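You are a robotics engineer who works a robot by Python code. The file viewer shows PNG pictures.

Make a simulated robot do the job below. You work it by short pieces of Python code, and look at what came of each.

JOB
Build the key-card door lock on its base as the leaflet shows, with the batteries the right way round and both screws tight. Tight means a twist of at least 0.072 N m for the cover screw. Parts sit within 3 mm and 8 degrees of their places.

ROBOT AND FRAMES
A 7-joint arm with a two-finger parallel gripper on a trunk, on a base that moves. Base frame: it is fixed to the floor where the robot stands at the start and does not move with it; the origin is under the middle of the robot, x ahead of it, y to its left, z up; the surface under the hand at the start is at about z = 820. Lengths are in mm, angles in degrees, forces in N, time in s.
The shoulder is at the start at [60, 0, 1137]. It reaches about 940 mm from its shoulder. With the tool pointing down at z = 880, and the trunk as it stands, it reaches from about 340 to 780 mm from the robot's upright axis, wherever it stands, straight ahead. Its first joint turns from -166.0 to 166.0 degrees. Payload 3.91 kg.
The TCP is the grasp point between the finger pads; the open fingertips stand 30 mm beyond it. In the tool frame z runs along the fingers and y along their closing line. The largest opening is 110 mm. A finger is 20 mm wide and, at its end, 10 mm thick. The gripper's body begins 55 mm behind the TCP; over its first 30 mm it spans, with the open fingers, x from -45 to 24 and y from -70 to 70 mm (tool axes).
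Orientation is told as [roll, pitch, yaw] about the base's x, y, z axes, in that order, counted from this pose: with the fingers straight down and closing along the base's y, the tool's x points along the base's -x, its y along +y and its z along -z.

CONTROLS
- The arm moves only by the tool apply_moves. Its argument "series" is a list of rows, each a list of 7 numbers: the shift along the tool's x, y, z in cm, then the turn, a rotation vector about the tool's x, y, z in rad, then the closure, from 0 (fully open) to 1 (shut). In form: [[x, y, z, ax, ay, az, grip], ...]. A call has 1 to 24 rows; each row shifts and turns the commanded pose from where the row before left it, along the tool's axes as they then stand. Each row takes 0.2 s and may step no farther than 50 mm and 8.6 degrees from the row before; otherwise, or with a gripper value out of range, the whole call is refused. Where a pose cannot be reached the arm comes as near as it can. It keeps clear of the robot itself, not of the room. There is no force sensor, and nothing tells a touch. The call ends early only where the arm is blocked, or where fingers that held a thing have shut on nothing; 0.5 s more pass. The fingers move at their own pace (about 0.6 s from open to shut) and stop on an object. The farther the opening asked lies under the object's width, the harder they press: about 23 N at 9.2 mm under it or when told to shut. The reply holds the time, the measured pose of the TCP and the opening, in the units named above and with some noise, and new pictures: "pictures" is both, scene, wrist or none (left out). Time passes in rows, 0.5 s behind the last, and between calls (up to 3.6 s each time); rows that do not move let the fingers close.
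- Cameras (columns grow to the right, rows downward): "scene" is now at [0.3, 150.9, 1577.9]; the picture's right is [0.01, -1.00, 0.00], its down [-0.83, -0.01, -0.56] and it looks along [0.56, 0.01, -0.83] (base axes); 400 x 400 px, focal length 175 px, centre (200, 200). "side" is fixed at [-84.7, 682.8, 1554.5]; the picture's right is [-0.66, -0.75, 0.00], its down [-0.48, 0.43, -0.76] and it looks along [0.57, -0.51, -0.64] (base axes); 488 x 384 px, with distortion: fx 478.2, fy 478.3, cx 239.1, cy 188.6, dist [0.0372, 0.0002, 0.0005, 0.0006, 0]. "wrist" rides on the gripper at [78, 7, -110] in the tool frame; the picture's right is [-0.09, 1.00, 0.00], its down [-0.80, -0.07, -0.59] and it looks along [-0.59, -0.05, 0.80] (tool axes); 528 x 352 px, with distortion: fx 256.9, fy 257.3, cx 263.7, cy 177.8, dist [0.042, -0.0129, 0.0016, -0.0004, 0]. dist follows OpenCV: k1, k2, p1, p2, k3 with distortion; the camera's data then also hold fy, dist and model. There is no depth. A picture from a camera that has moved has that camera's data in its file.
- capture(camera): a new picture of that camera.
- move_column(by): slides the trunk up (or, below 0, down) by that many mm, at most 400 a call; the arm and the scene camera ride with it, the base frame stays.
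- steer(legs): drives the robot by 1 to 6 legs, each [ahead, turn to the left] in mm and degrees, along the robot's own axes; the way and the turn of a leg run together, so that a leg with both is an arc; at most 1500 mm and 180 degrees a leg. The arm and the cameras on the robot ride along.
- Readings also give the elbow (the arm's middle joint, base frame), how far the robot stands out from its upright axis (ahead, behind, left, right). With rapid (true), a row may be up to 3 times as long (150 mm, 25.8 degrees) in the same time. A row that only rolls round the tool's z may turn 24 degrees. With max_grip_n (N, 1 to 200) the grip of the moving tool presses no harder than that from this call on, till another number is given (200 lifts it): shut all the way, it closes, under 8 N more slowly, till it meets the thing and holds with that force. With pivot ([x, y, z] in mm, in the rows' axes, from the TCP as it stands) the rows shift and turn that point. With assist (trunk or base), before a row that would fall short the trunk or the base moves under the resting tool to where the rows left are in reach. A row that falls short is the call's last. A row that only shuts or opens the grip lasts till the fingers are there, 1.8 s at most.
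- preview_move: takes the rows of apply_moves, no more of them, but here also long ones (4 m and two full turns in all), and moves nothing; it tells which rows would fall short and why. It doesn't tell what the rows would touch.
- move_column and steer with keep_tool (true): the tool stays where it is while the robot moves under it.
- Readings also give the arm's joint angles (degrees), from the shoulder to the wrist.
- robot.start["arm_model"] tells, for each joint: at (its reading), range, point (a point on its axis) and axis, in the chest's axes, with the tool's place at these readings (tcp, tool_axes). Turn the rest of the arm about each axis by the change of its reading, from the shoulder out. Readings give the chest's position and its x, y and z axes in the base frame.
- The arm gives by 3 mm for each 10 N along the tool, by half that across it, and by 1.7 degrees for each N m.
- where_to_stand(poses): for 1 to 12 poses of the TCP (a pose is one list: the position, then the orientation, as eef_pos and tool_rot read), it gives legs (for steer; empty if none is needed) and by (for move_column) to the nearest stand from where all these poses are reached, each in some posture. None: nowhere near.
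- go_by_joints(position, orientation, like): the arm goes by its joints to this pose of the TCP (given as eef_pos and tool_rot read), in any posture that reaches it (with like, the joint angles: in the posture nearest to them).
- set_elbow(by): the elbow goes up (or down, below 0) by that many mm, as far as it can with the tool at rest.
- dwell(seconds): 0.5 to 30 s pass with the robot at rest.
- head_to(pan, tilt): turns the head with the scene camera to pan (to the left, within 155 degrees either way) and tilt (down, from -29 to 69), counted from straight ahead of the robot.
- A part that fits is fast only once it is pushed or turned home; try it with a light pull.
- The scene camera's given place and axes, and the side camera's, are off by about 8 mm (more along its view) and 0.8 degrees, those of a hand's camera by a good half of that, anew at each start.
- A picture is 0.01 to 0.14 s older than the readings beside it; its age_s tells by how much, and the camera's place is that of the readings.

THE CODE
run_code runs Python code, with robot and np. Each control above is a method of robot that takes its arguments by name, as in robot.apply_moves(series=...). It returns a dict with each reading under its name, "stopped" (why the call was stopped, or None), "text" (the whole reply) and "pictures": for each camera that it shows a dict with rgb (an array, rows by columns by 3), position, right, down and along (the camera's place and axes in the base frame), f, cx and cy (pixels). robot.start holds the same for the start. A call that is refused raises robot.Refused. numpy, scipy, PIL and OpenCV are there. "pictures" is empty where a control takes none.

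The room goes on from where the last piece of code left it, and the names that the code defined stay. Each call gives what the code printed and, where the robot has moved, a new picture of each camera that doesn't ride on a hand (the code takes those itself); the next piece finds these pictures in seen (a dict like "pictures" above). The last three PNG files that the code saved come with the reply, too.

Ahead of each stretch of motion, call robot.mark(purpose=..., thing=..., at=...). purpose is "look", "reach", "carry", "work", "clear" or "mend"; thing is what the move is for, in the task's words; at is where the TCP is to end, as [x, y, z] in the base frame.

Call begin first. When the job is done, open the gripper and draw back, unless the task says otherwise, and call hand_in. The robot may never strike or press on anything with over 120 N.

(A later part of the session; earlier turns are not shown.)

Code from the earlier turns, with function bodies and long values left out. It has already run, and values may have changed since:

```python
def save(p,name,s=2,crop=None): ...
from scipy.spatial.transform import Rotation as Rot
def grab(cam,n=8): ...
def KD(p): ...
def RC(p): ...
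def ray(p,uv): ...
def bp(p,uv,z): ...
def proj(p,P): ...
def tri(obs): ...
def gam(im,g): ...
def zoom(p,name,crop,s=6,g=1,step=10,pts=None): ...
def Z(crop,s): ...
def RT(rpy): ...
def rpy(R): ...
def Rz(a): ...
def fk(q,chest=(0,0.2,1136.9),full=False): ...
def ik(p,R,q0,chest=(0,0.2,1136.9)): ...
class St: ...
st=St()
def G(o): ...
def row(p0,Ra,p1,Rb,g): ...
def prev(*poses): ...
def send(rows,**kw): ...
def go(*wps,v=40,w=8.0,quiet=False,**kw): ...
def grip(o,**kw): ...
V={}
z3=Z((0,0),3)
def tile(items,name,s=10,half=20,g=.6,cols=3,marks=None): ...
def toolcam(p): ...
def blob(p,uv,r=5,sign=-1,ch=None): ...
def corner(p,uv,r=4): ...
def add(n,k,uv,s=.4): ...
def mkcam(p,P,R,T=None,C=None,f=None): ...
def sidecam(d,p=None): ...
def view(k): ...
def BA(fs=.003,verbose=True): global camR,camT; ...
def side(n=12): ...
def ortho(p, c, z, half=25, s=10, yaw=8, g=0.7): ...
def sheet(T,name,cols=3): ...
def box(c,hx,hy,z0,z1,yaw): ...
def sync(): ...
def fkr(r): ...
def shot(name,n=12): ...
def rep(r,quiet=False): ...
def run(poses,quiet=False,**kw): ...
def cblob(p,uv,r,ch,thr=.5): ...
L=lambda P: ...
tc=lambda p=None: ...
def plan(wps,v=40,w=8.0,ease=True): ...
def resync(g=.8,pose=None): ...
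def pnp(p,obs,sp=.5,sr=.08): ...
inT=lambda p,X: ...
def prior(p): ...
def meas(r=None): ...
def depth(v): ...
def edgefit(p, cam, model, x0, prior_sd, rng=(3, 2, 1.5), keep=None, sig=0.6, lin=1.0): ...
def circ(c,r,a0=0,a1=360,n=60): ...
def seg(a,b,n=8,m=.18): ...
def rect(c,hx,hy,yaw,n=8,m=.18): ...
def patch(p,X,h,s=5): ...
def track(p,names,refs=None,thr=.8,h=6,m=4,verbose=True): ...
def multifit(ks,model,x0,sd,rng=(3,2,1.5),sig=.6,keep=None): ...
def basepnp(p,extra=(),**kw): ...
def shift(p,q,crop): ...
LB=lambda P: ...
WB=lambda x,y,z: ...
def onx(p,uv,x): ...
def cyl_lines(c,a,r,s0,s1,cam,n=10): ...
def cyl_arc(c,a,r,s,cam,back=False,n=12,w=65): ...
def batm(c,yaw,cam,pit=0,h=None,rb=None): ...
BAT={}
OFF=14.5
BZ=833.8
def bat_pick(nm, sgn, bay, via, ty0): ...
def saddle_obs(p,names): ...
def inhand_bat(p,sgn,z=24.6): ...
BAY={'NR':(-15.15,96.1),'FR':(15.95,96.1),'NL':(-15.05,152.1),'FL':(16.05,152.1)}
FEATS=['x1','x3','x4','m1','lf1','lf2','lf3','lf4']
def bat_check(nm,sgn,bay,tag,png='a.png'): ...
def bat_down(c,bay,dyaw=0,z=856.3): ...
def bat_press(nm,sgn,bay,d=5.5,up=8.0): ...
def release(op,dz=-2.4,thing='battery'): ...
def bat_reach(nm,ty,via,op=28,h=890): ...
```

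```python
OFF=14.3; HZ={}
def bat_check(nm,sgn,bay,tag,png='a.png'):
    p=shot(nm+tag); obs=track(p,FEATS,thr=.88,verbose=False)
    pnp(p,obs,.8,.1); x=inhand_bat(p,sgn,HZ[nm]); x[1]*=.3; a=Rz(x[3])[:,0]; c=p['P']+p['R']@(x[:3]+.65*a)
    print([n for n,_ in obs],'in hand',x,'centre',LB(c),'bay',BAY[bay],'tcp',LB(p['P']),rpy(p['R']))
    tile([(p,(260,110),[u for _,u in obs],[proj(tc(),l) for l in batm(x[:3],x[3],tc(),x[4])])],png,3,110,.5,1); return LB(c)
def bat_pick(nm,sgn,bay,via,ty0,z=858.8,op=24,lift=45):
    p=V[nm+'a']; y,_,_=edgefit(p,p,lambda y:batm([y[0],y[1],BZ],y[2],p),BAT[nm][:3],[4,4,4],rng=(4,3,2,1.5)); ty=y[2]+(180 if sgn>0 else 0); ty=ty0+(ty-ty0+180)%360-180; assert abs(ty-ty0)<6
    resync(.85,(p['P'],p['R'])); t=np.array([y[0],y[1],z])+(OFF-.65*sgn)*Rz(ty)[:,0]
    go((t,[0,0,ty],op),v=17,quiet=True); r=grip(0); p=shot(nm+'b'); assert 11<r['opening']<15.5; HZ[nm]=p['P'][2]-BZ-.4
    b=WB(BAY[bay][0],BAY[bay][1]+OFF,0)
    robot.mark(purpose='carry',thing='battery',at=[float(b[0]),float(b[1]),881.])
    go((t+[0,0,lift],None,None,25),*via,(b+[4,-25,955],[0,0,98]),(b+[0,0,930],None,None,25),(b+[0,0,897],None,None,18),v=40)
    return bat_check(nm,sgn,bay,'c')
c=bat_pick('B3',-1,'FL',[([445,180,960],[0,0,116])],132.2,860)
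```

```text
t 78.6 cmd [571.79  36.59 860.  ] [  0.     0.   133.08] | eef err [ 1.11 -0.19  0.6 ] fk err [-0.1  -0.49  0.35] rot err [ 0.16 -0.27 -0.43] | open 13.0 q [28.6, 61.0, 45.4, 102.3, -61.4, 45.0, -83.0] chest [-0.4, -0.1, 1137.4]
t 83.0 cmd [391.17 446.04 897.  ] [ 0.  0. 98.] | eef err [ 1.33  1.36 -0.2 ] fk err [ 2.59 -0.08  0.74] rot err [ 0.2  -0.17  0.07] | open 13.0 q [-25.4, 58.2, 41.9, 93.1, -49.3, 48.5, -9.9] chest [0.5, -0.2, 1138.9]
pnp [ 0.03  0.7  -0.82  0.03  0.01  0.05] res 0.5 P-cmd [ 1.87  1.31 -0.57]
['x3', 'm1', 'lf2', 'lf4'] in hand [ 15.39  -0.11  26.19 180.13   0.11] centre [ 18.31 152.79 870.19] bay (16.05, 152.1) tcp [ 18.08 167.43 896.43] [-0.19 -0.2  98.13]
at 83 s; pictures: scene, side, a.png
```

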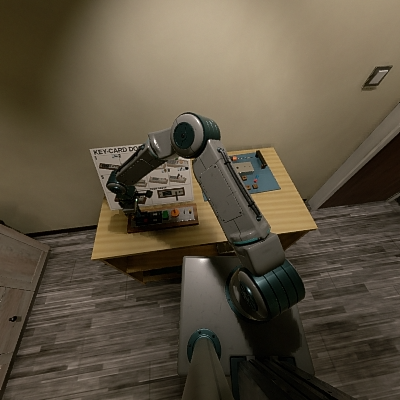

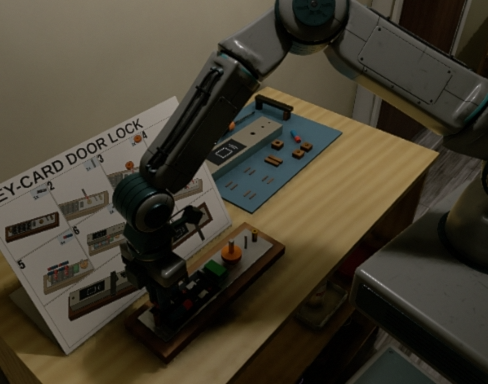

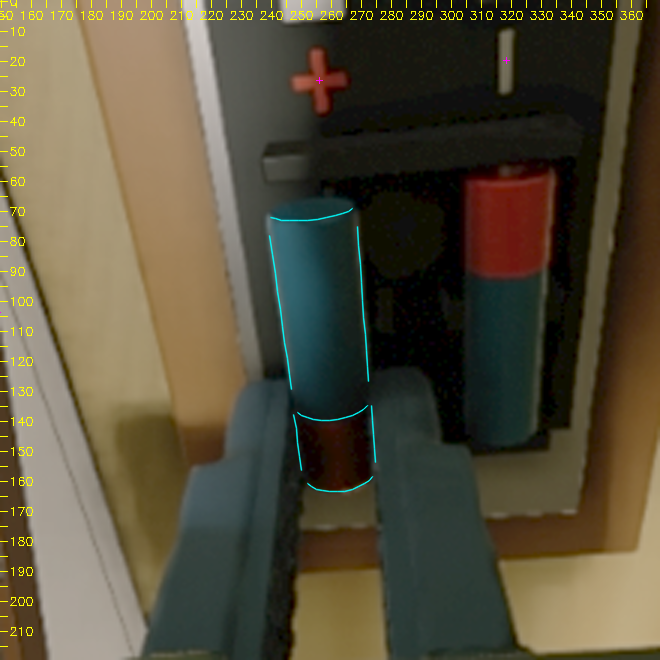

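```python
bat_down(c,'FL',0)
c=bat_check('B3',-1,'FL','d','c.png')
assert abs(c[0]-16.05)<1 and abs(c[1]-152.1)<1 and c[2]<859.8
bat_press('B3',-1,'FL')
```

```text
t 84.6 cmd [389.03 445.04 883.11] [ 0.  0. 98.] | eef err [ 1.77 -0.04  1.39] fk err [2.56 0.67 2.94] rot err [-0.1  -0.41 -0.15] | open 13.0 q [-26.3, 59.1, 40.8, 93.1, -50.1, 47.5, -8.8] chest [0.3, -0.6, 1138.9]
pnp [-0.54  0.67 -1.2   0.03  0.02  0.04] res 0.62 P-cmd [1.94 1.06 0.71]
['x3', 'm1', 'lf2', 'lf4'] in hand [ 15.3   -0.11  26.19 180.15  -0.05] centre [ 16.11 151.78 857.66] bay (16.05, 152.1) tcp [ 15.86 166.48 883.82] [-0.37  0.12 97.89]
pnp [-0.55  0.77 -0.48  0.02  0.01  0.02] res 0.33 P-cmd [2.03 1.1  4.99]
['x3', 'm1', 'lf2', 'lf4'] in hand [ 15.24  -0.11  26.19 180.17  -0.04] centre [ 16.16 151.87 856.43] bay (16.05, 152.1) tcp [ 15.96 166.52 882.6 ] [-0.37  0.11 97.7 ]
pnp [-0.76  0.18 -0.29  0.02  0.01  0.03] res 0.45 P-cmd [ 2.19  1.05 -3.09]
['x3', 'm1', 'lf2', 'lf4'] in hand [ 15.2   -0.1   26.19 180.04  -0.06] centre [ 16.21 151.92 856.32] bay (16.05, 152.1) tcp [ 16.11 166.45 882.52] [-0.21 -0.05 97.63]
pressed [ 16.16 151.87 856.43] pulled [ 16.21 151.92 856.32] slip [array([0.97, 5.86]), array([0.08, 0.44])]
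at 86 s; pictures: scene, side, c.png, a.png, b.png
```

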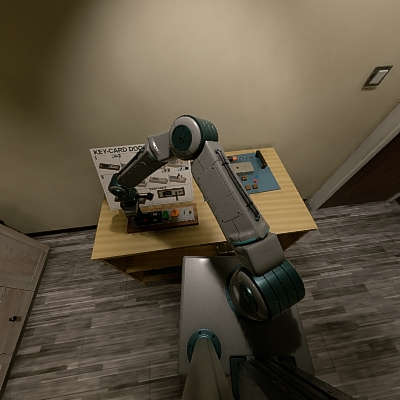

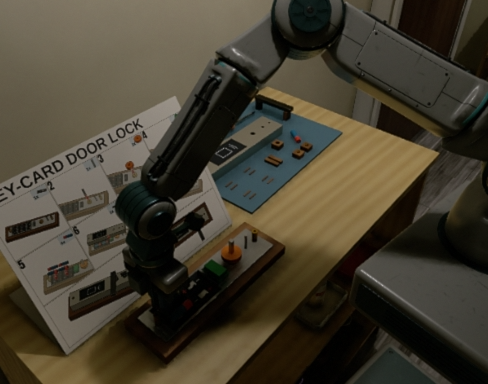

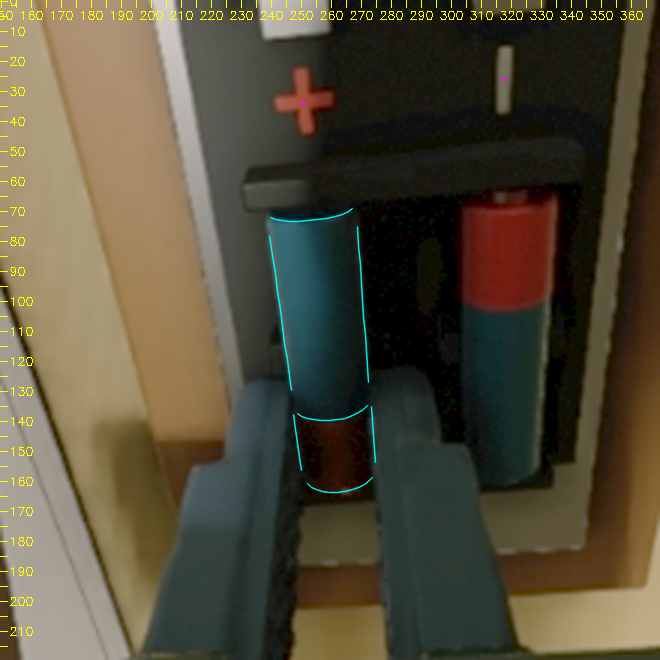

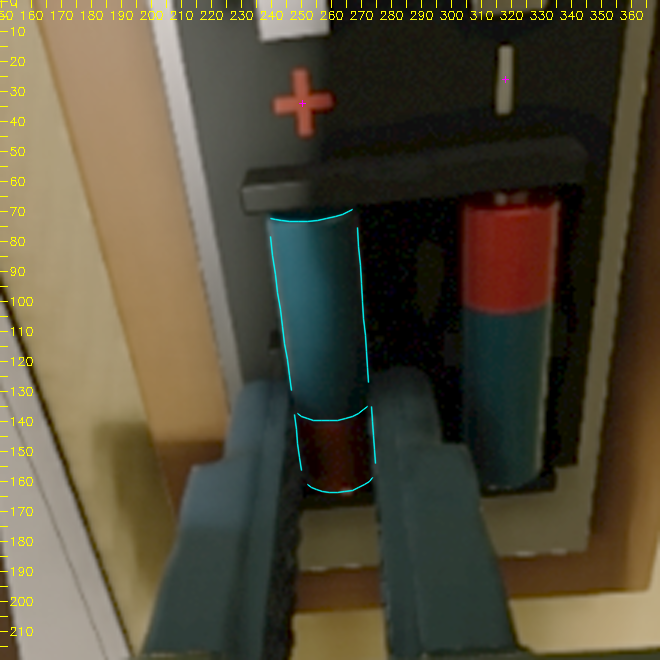

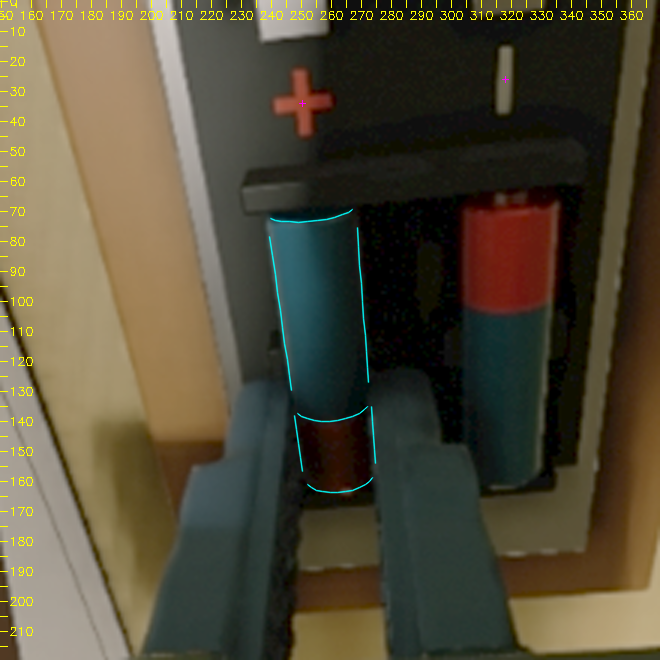

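```python
release(20); shot('B3g')
y=bat_reach('B2',-26.7,[(st.p+[0,-35,42],[0,0,88],24),([440,190,958],[0,0,45],24),([625,-130,915],[0,0,-22],24)],op=24,h=893)
save(gam(V['B3g']['rgb'],.5),'b.png',2)
```

```text
t 92.2 cmd [ 642.21 -155.53  893.  ] [  0.    0.  -26.7] | eef err [-0.11  0.53  1.6 ] fk err [-0.05  1.08  1.53] rot err [ 0.2   0.03 -0.07] | open 24.1 q [26.1, 56.4, 17.9, 81.2, -20.6, 45.7, 25.6] chest [0.3, 0.5, 1138.3]
fit [ 629.87 -148.97  153.94] [0.44 0.14 0.6 ] 0.2582968924948914 P-cmd [-0.27  0.74  1.33]
at 92 s; pictures: scene, side, a.png, b.png
```

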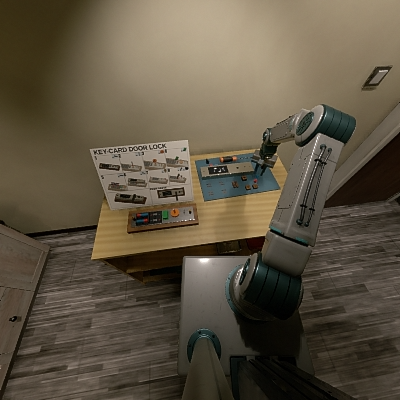

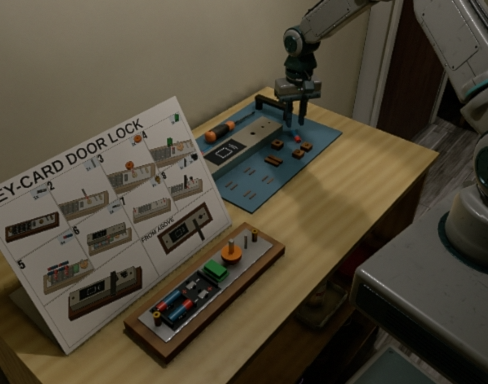

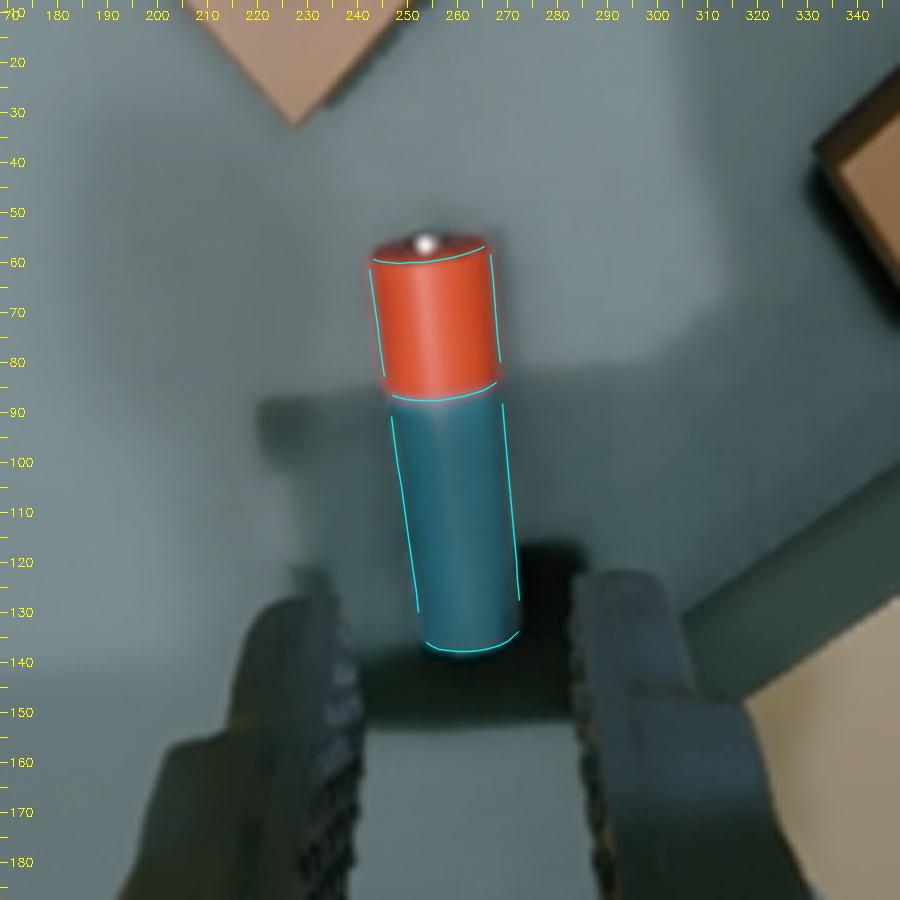

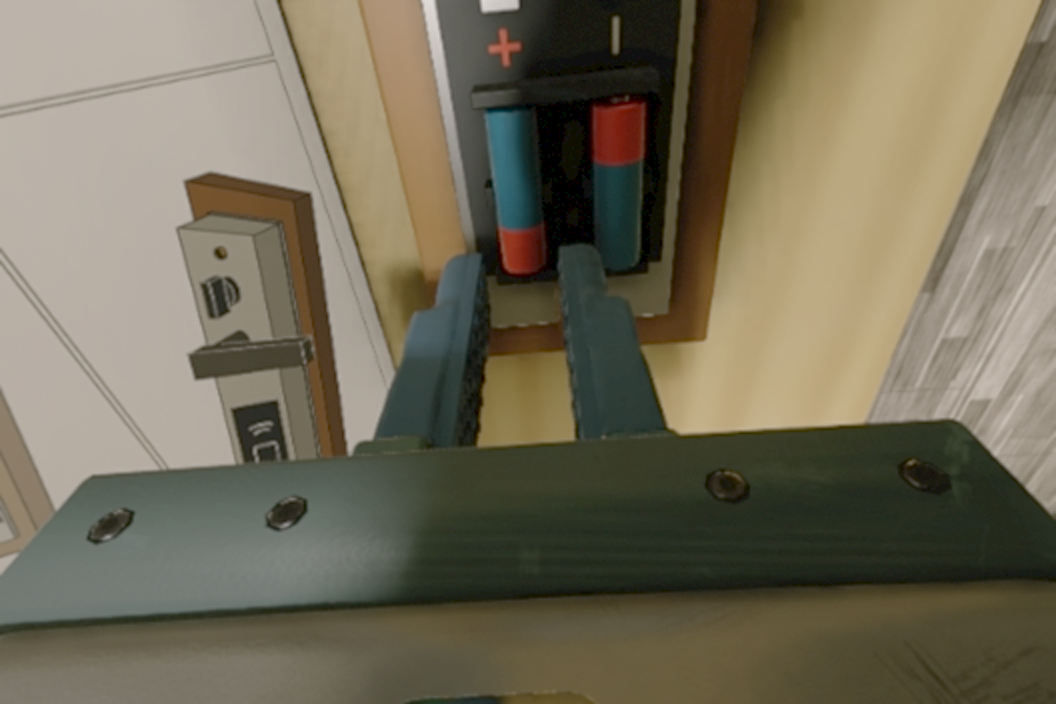

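```python
c=bat_pick('B2',1,'NR',[([445,180,960],[0,0,58])],-26.7,858.8,op=22)
save(gam(V['B2c']['rgb'],.5),'b.png',3)
sheet([ortho(V['B2c'],WB(0,96.1,0),z,(35,40),9,g=.5) for z in(857.8,849.3)],'c.png',2)
```

```text
t 93.9 cmd [ 642.14 -154.96  858.8 ] [  0.     0.   -26.06] | eef err [ 1.46 -0.54 -0.4 ] fk err [1.73 0.09 0.26] rot err [-0.34  0.02 -0.14] | open 13.2 q [24.9, 60.1, 16.4, 80.0, -21.6, 42.9, 25.8] chest [0.4, 0.4, 1138.3]
t 99.1 cmd [368.07 386.24 897.  ] [ 0.  0. 98.] | eef err [ 2.53  1.76 -2.8 ] fk err [ 2.32  1.15 -3.5 ] rot err [ 0.19 -0.24 -0.3 ] | open 13.2 q [-20.6, 52.8, 41.2, 106.8, -52.6, 41.4, -4.9] chest [0.2, 0.8, 1138.0]
pnp [-0.23 -0.44 -0.5  -0.03  0.02  0.01] res 0.25 P-cmd [ 1.9   1.09 -4.13]
['lf2', 'lf3', 'lf4'] in hand [15.1  -0.13 24.3   1.21  0.06] centre [-12.98  95.53 868.54] bay (-15.15, 96.1) tcp [-13.12 111.22 892.87] [-0.23 -0.13 97.71]
at 99 s; pictures: scene, side, a.png, b.png, c.png
```

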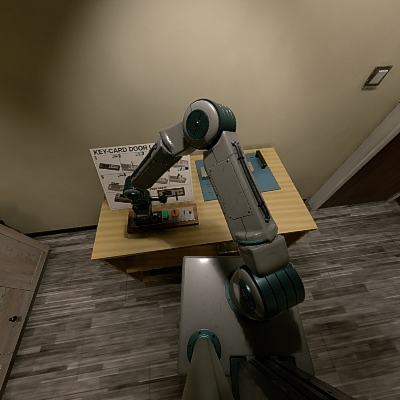

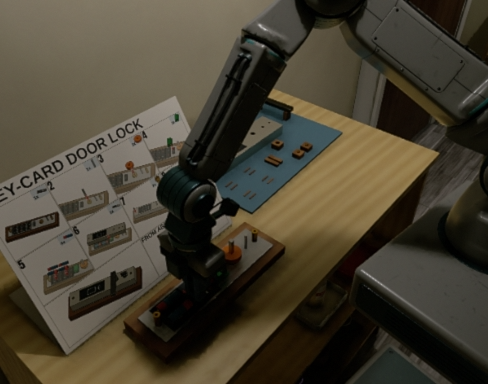

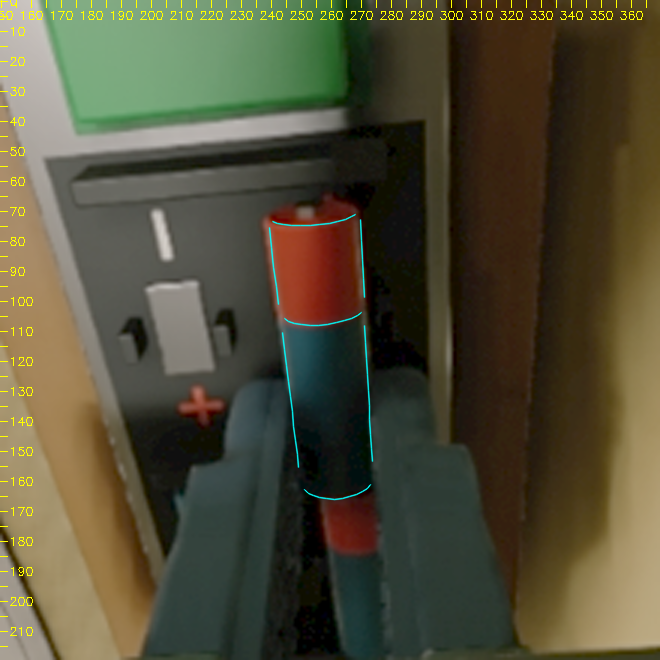

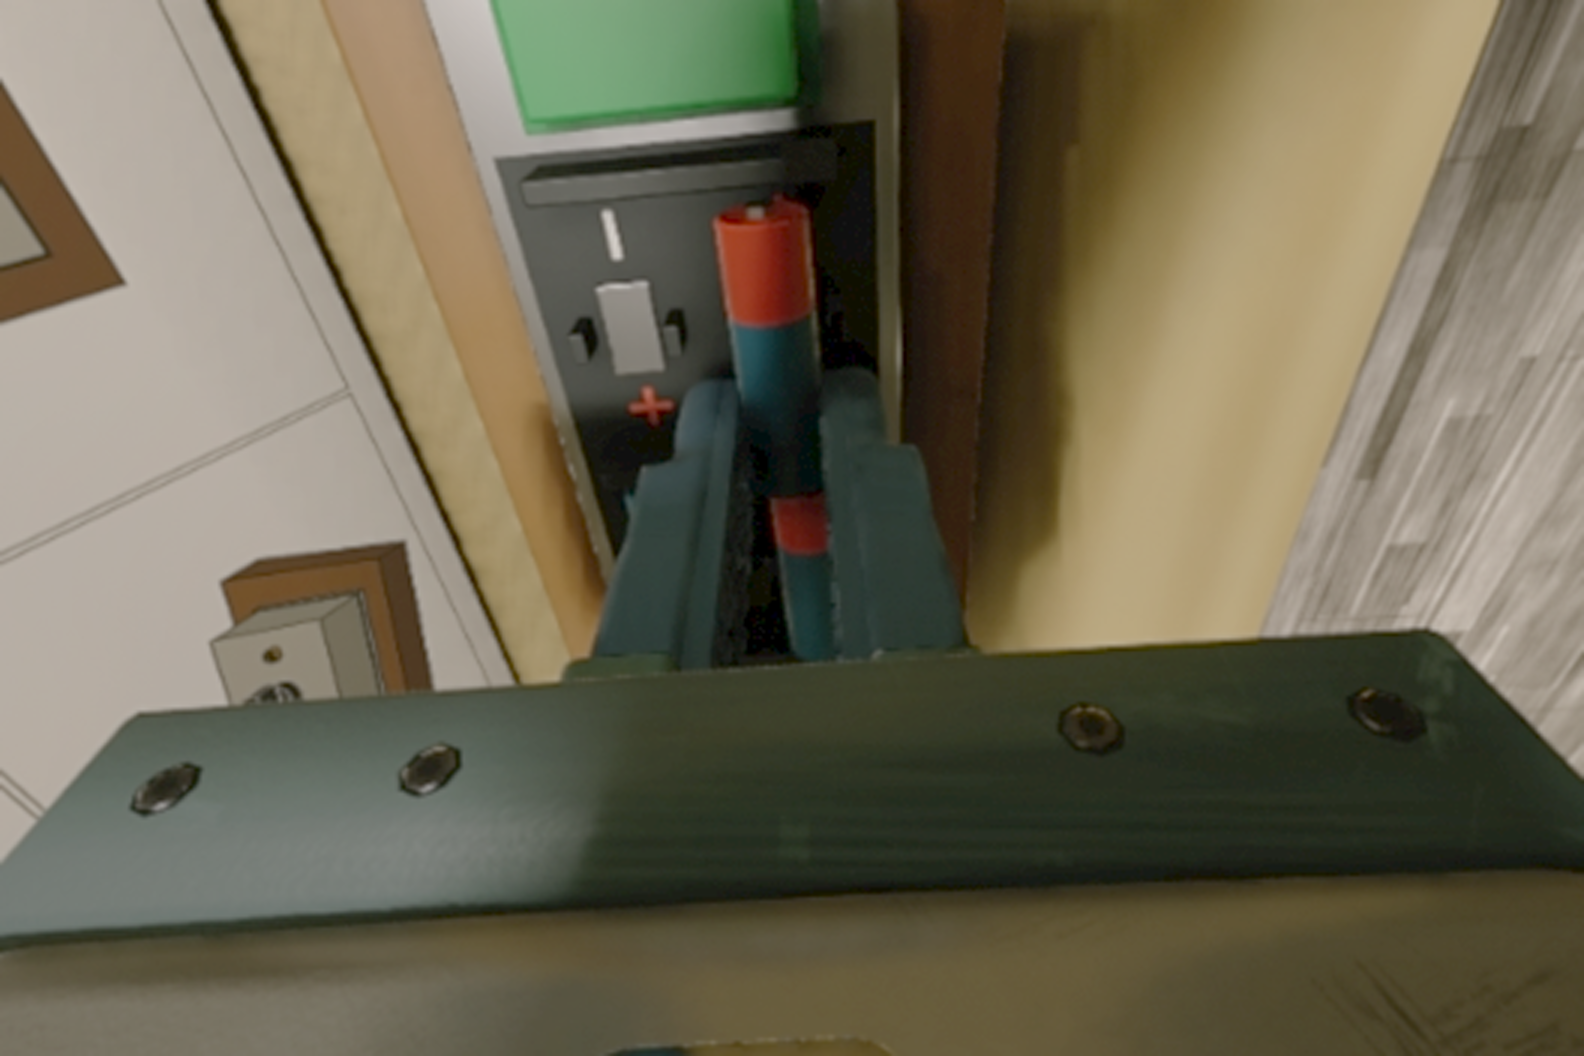

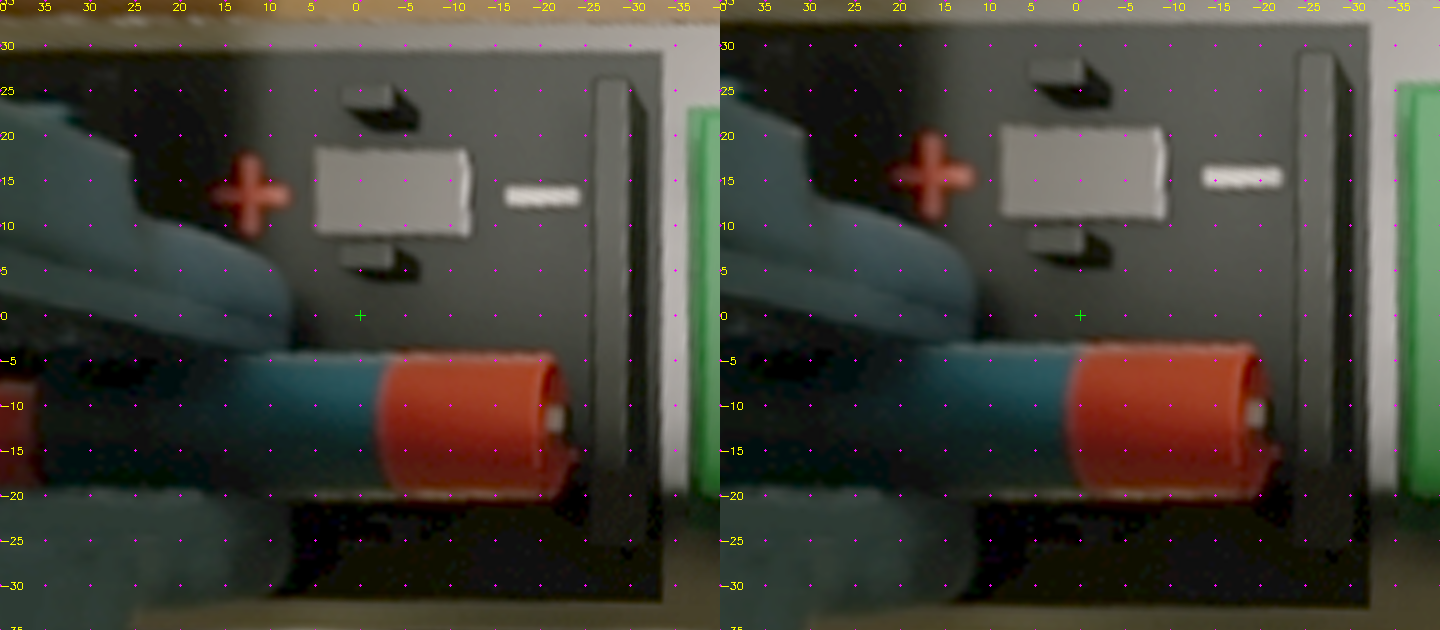

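```python
BAY['NR']=(-15.35,95.8); BAY['FR']=(15.75,95.9)
bat_down(c,'NR',.2)
c=bat_check('B2',1,'NR','d','c.png')
assert abs(c[0]+15.3)<1 and abs(c[1]-95.9)<1 and c[2]<859.8
bat_press('B2',1,'NR')
```

```text
t 100.3 cmd [365.69 386.19 884.76] [ 0.   0.  98.2] | eef err [ 2.31  2.01 -0.76] fk err [2.85 2.06 0.12] rot err [-0.14 -0.34 -0.24] | open 13.2 q [-21.6, 53.6, 40.2, 106.6, -53.4, 40.8, -4.2] chest [-0.0, 0.6, 1138.1]
pnp [-0.43 -0.57 -0.68 -0.04  0.02  0.01] res 0.38 P-cmd [ 2.04  1.3  -1.09]
['lf2', 'lf3', 'lf4'] in hand [14.31  0.04 24.3   0.03  0.03] centre [-15.24  96.61 859.43] bay (-15.35, 95.8) tcp [-15.31 111.67 883.67] [-0.29  0.23 97.97]
pnp [ 0.    0.29  0.21 -0.04 -0.01  0.05] res 0.3 P-cmd [ 2.28  1.18 -0.33]
['lf3', 'lf4'] in hand [13.87 -0.11 24.3   0.06  0.05] centre [-14.84  96.93 854.68] bay (-15.35, 95.8) tcp [-15.09 111.53 878.94] [-0.3   0.17 98.06]
pnp [-0.14  0.04 -0.36 -0.03  0.01  0.02] res 0.3 P-cmd [ 2.04  0.76 -6.72]
['lf3', 'lf4'] in hand [13.87 -0.13 24.3   0.12  0.04] centre [-15.19  96.67 856.21] bay (-15.35, 95.8) tcp [-15.39 111.14 880.54] [-0.12 -0.13 98.08]
pressed [-14.84  96.93 854.68] pulled [-15.19  96.67 856.21] slip [array([0.44, 2.33]), array([0.19, 2.22])]
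at 102 s; pictures: scene, side, c.png, a.png, b.png
```

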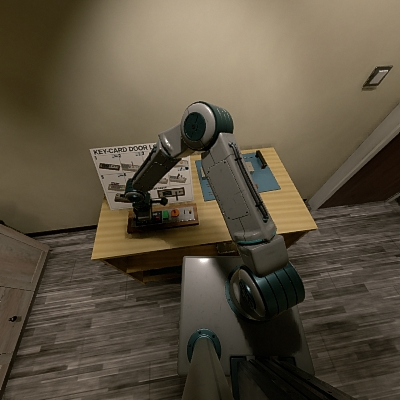

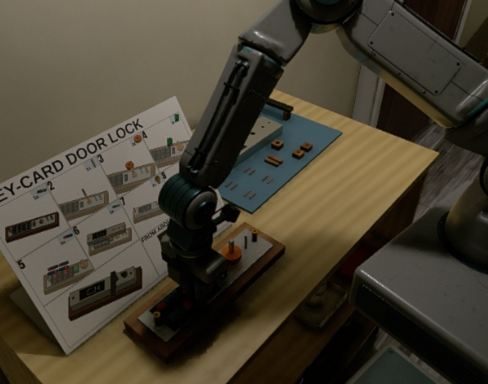

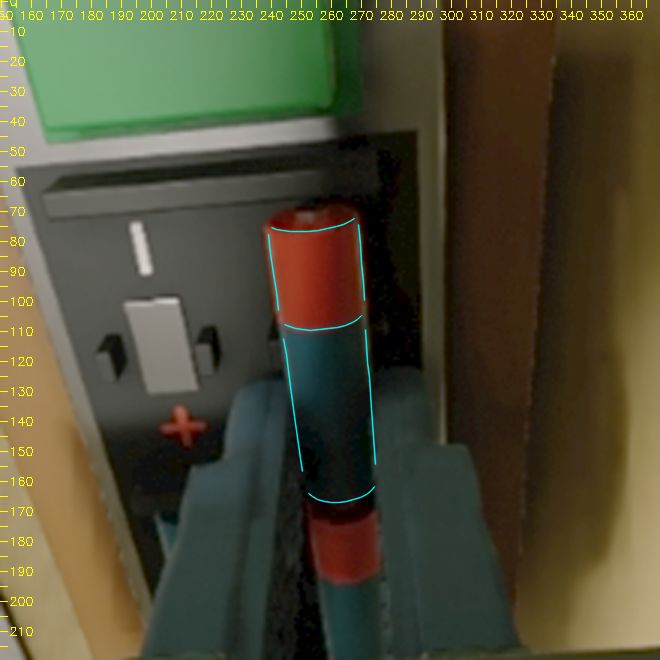

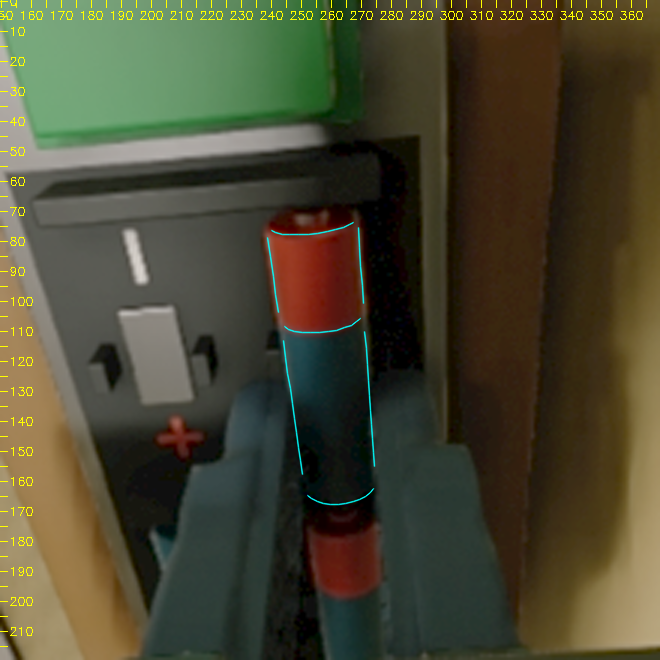

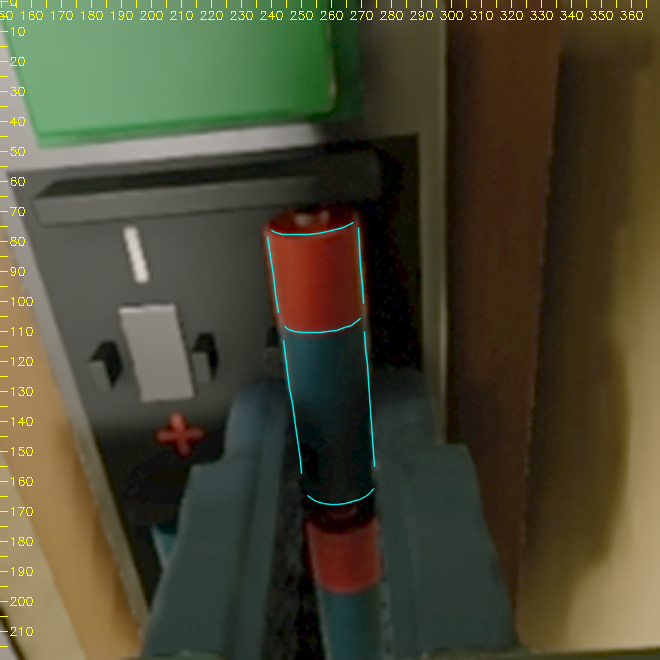

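```python
release(20); shot('B2g')
BAT['B4']=np.array([739,85,97.])
robot.mark(purpose='reach',thing='battery',at=[741,71,859])
go((st.p+[5,-25,48],None,24),([450,170,965],None,24),([600,50,950],None,24),([738,69,920],[0,0,97],24),([741,71,902],None,24,20),v=42)
p=shot('B4a',16); save(gam(p['rgb'],.55),'a.png',3); save(gam(V['B2g']['rgb'],.5),'b.png',2)
y,E,r=edgefit(p,p,lambda y:batm([y[0],y[1],BZ],y[2],p),BAT['B4'],[6,6,5],rng=(6,4,3,2,1.5)); print(y,r,p['P'])
sheet([ortho(p,[741,80],z,(50,60),6,g=.5) for z in(BZ,857.5)],'c.png',2)
```

```text
t 107.5 cmd [741.  71. 902.] [ 0.  0. 97.] | eef err [ 1.1 -0.8 -0.6] fk err [ 1.6  -0.51 -0.48] rot err [-0.36 -0.17 -0.33] | open 24.1 q [11.2, 73.3, 43.0, 53.6, -45.7, 66.8, -71.1] chest [0.6, 0.2, 1136.9]
[735.57  81.7   96.12] 0.24178892812188435 [742.53  70.26 901.09]
at 107 s; pictures: scene, side, a.png, b.png, c.png
```

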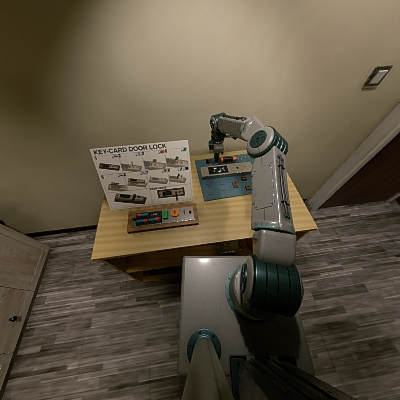

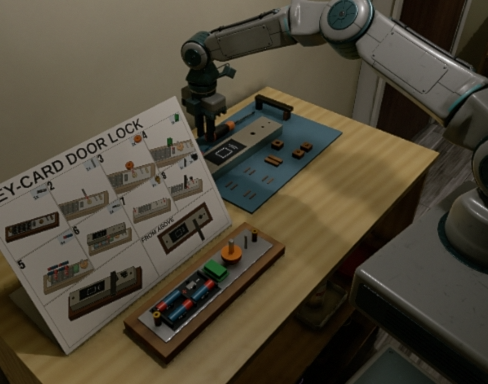

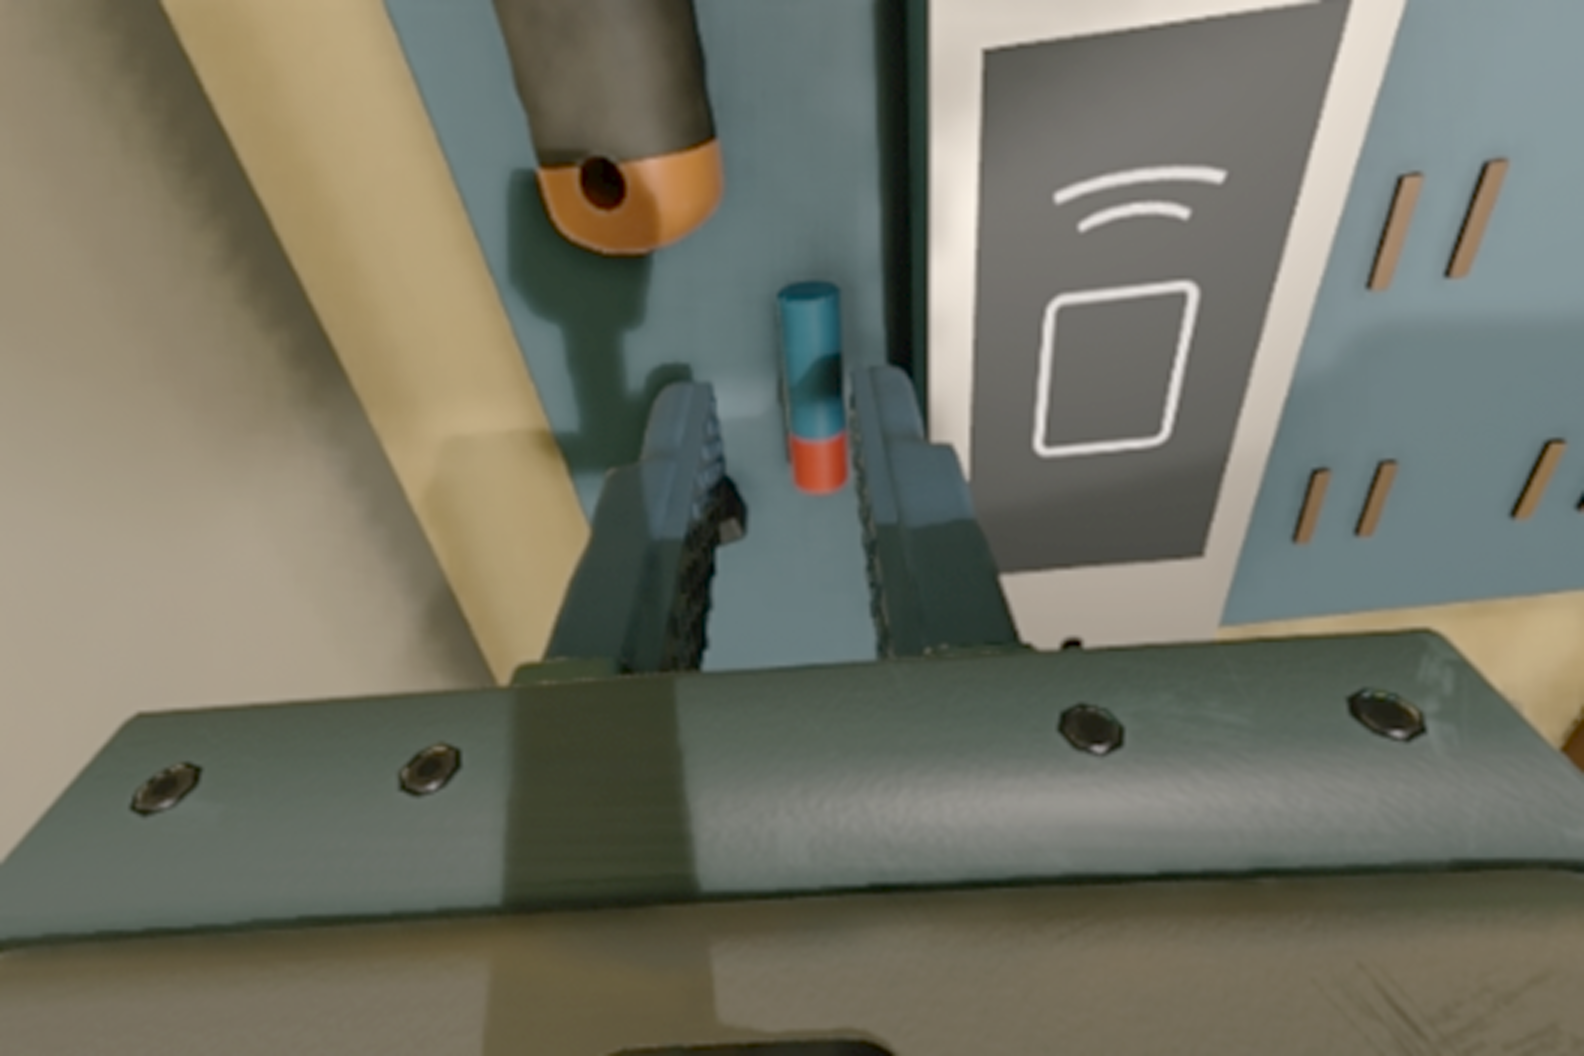

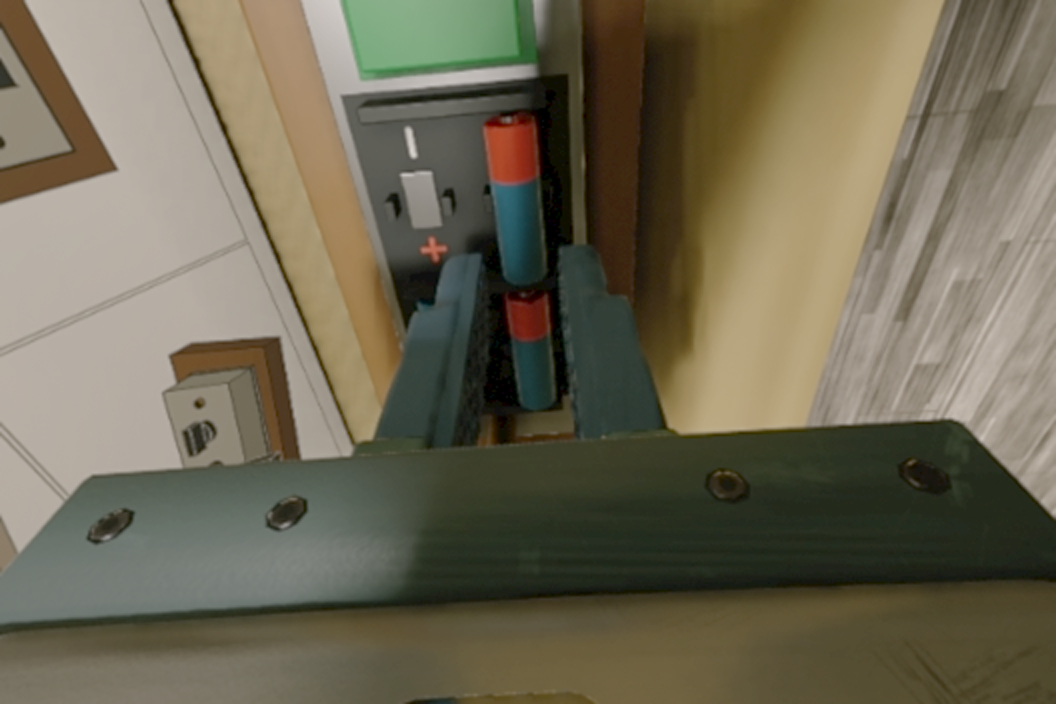

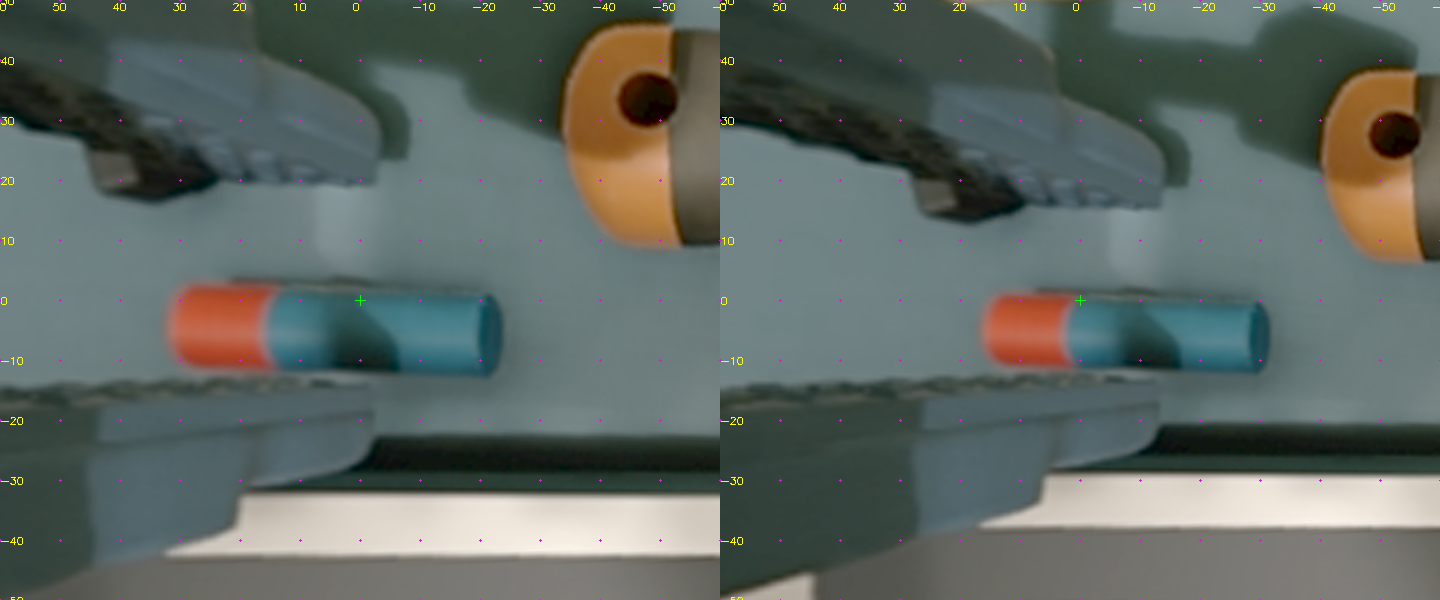

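```python
p=V['B4a']; pnp(p,[('r3',z3(1478,218)),('r4',z3(1395,232)),('r7',z3(1377,499)),('r8',z3(1312,506)),('pan2',z3(982,49)),('pan3',z3(1204,556))],.8,.1)
y,E,r=edgefit(p,p,lambda y:batm([y[0],y[1],BZ],y[2],p),[735.6,83.4,96.5],[4,4,3],rng=(2.5,2,1.5)); print(y,r)
BAT['B4']=y; ty=y[2]; a=Rz(ty)[:,0]; Rb=Rot.from_rotvec(a*np.radians(8)).as_matrix()@RT([0,0,ty]); print(Rb[:,2])
gc=np.array([y[0],y[1],BZ])+(.65-14.3)*a+[.3,0,0]; t=gc-26*Rb[:,2]
resync(.85,(p['P'],p['R']))
print(prev((t-32*Rb[:,2],Rb),(t,Rb)))
go((t-34*Rb[:,2],Rb,19),v=17,w=5)
p=shot('B4a2'); y2,E,r=edgefit(p,p,lambda y:batm([y[0],y[1],BZ],y[2],p),y,[4,4,3],rng=(2.5,2,1.5)); print(y2,r,inT(p,[y2[0],y2[1],BZ]))
tile([(p,(262,130),None,[proj(p,l) for l in batm([y2[0],y2[1],BZ],y2[2],p)])],'a.png',6,70,.7,1)
```

```text
pnp [-0.47 -0.19  0.21  0.    0.02 -0.18] res 1.35 P-cmd [ 1.06 -0.93 -0.7 ]
[735.1   81.64  95.98] 0.26975839638040433
[-0.14 -0.01 -0.99]
every row is in reach
t 108.6 cmd [745.13  68.94 893.22] [ 8.    0.   95.98] | eef err [-0.23 -0.44 -1.12] fk err [ 0.6  -0.7  -0.74] rot err [0.33 0.02 0.23] | open 19.2 q [6.0, 80.7, 43.1, 35.7, -42.7, 80.9, -78.1] chest [0.8, -0.0, 1136.9]
[735.13  81.63  96.41] 0.2806506525913708 [-14.09   0.23  59.29]
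at 109 s; pictures: scene, side, a.png
```

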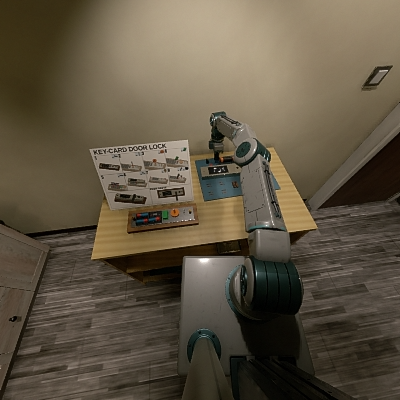

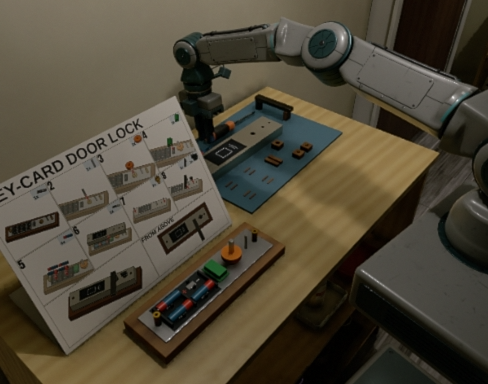

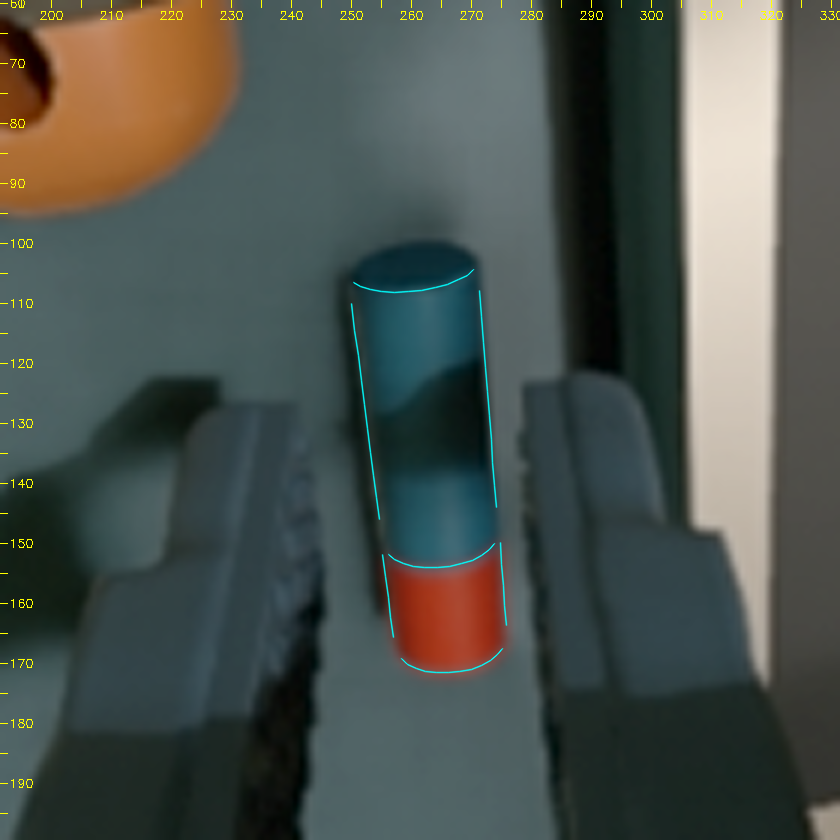

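```python
go((st.p+st.R@[-.4,.1,33.3],),v=13); r=grip(0); p=shot('B4b'); assert 11<r['opening']<15.5
HZ['B4']=inT(p,[y2[0],y2[1],BZ])[2]-.3; print(HZ)
OFF=-14.3; b=WB(BAY['FR'][0],BAY['FR'][1]+OFF,0)
robot.mark(purpose='carry',thing='battery',at=[float(b[0]),float(b[1]),882.])
go((st.p-50*st.R[:,2],None,None,22),([600,55,950],[0,0,97]),([450,175,965],[0,0,98]),(b+[4,-15,958],),(b+[0,0,930],None,None,25),(b+[0,0,899],None,None,18),v=40)
c=bat_check('B4',-1,'FR','c'); save(gam(V['B4c']['rgb'],.5),'b.png',3)
sheet([ortho(V['B4c'],WB(0,96.1,0),z,(35,40),9,g=.5) for z in(857.8,849.3)],'c.png',2)
```

```text
t 109.6 cmd [740.38  68.84 860.25] [ 8.    0.   95.98] | eef err [ 0.32 -0.94  0.35] fk err [ 1.15  0.1  -0.04] rot err [0.19 0.01 0.24] | open 18.8 q [6.0, 82.8, 42.1, 36.7, -43.0, 77.9, -77.6] chest [0.6, 0.1, 1136.9]
t 110.3 cmd [740.38  68.84 860.25] [ 8.    0.   95.98] | eef err [ 0.22 -0.84  0.05] fk err [ 0.93  0.3  -0.02] rot err [ 0.14 -0.01  0.25] | open 12.9 q [6.0, 82.7, 42.0, 36.9, -43.0, 77.8, -77.5] chest [0.6, 0.2, 1136.9]
{'B3': np.float64(26.193286771447994), 'B2': np.float64(24.29837824361457), 'B4': np.float64(26.34981701912874)}
t 115.4 cmd [402.67 362.03 899.  ] [ 0.  0. 98.] | eef err [-3.17 -1.53 -1.7 ] fk err [-1.04 -0.71 -1.48] rot err [ 0.32 -0.2   0.3 ] | open 12.9 q [-15.4, 52.5, 42.0, 106.8, -52.5, 41.9, -10.3] chest [0.6, 0.3, 1137.0]
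pnp [ 0.5  -0.01 -0.16 -0.04 -0.01  0.01] res 1.01 P-cmd [-1.72 -1.21 -1.62]
['lf1', 'lf3', 'lf4'] in hand [-13.93  -0.01  26.35 180.06   0.09] centre [ 13.92  95.34 871.1 ] bay (15.75, 95.9) tcp [ 13.88  80.64 897.38] [-0.24 -0.25 98.32]
at 115 s; pictures: scene, side, a.png, b.png, c.png
```

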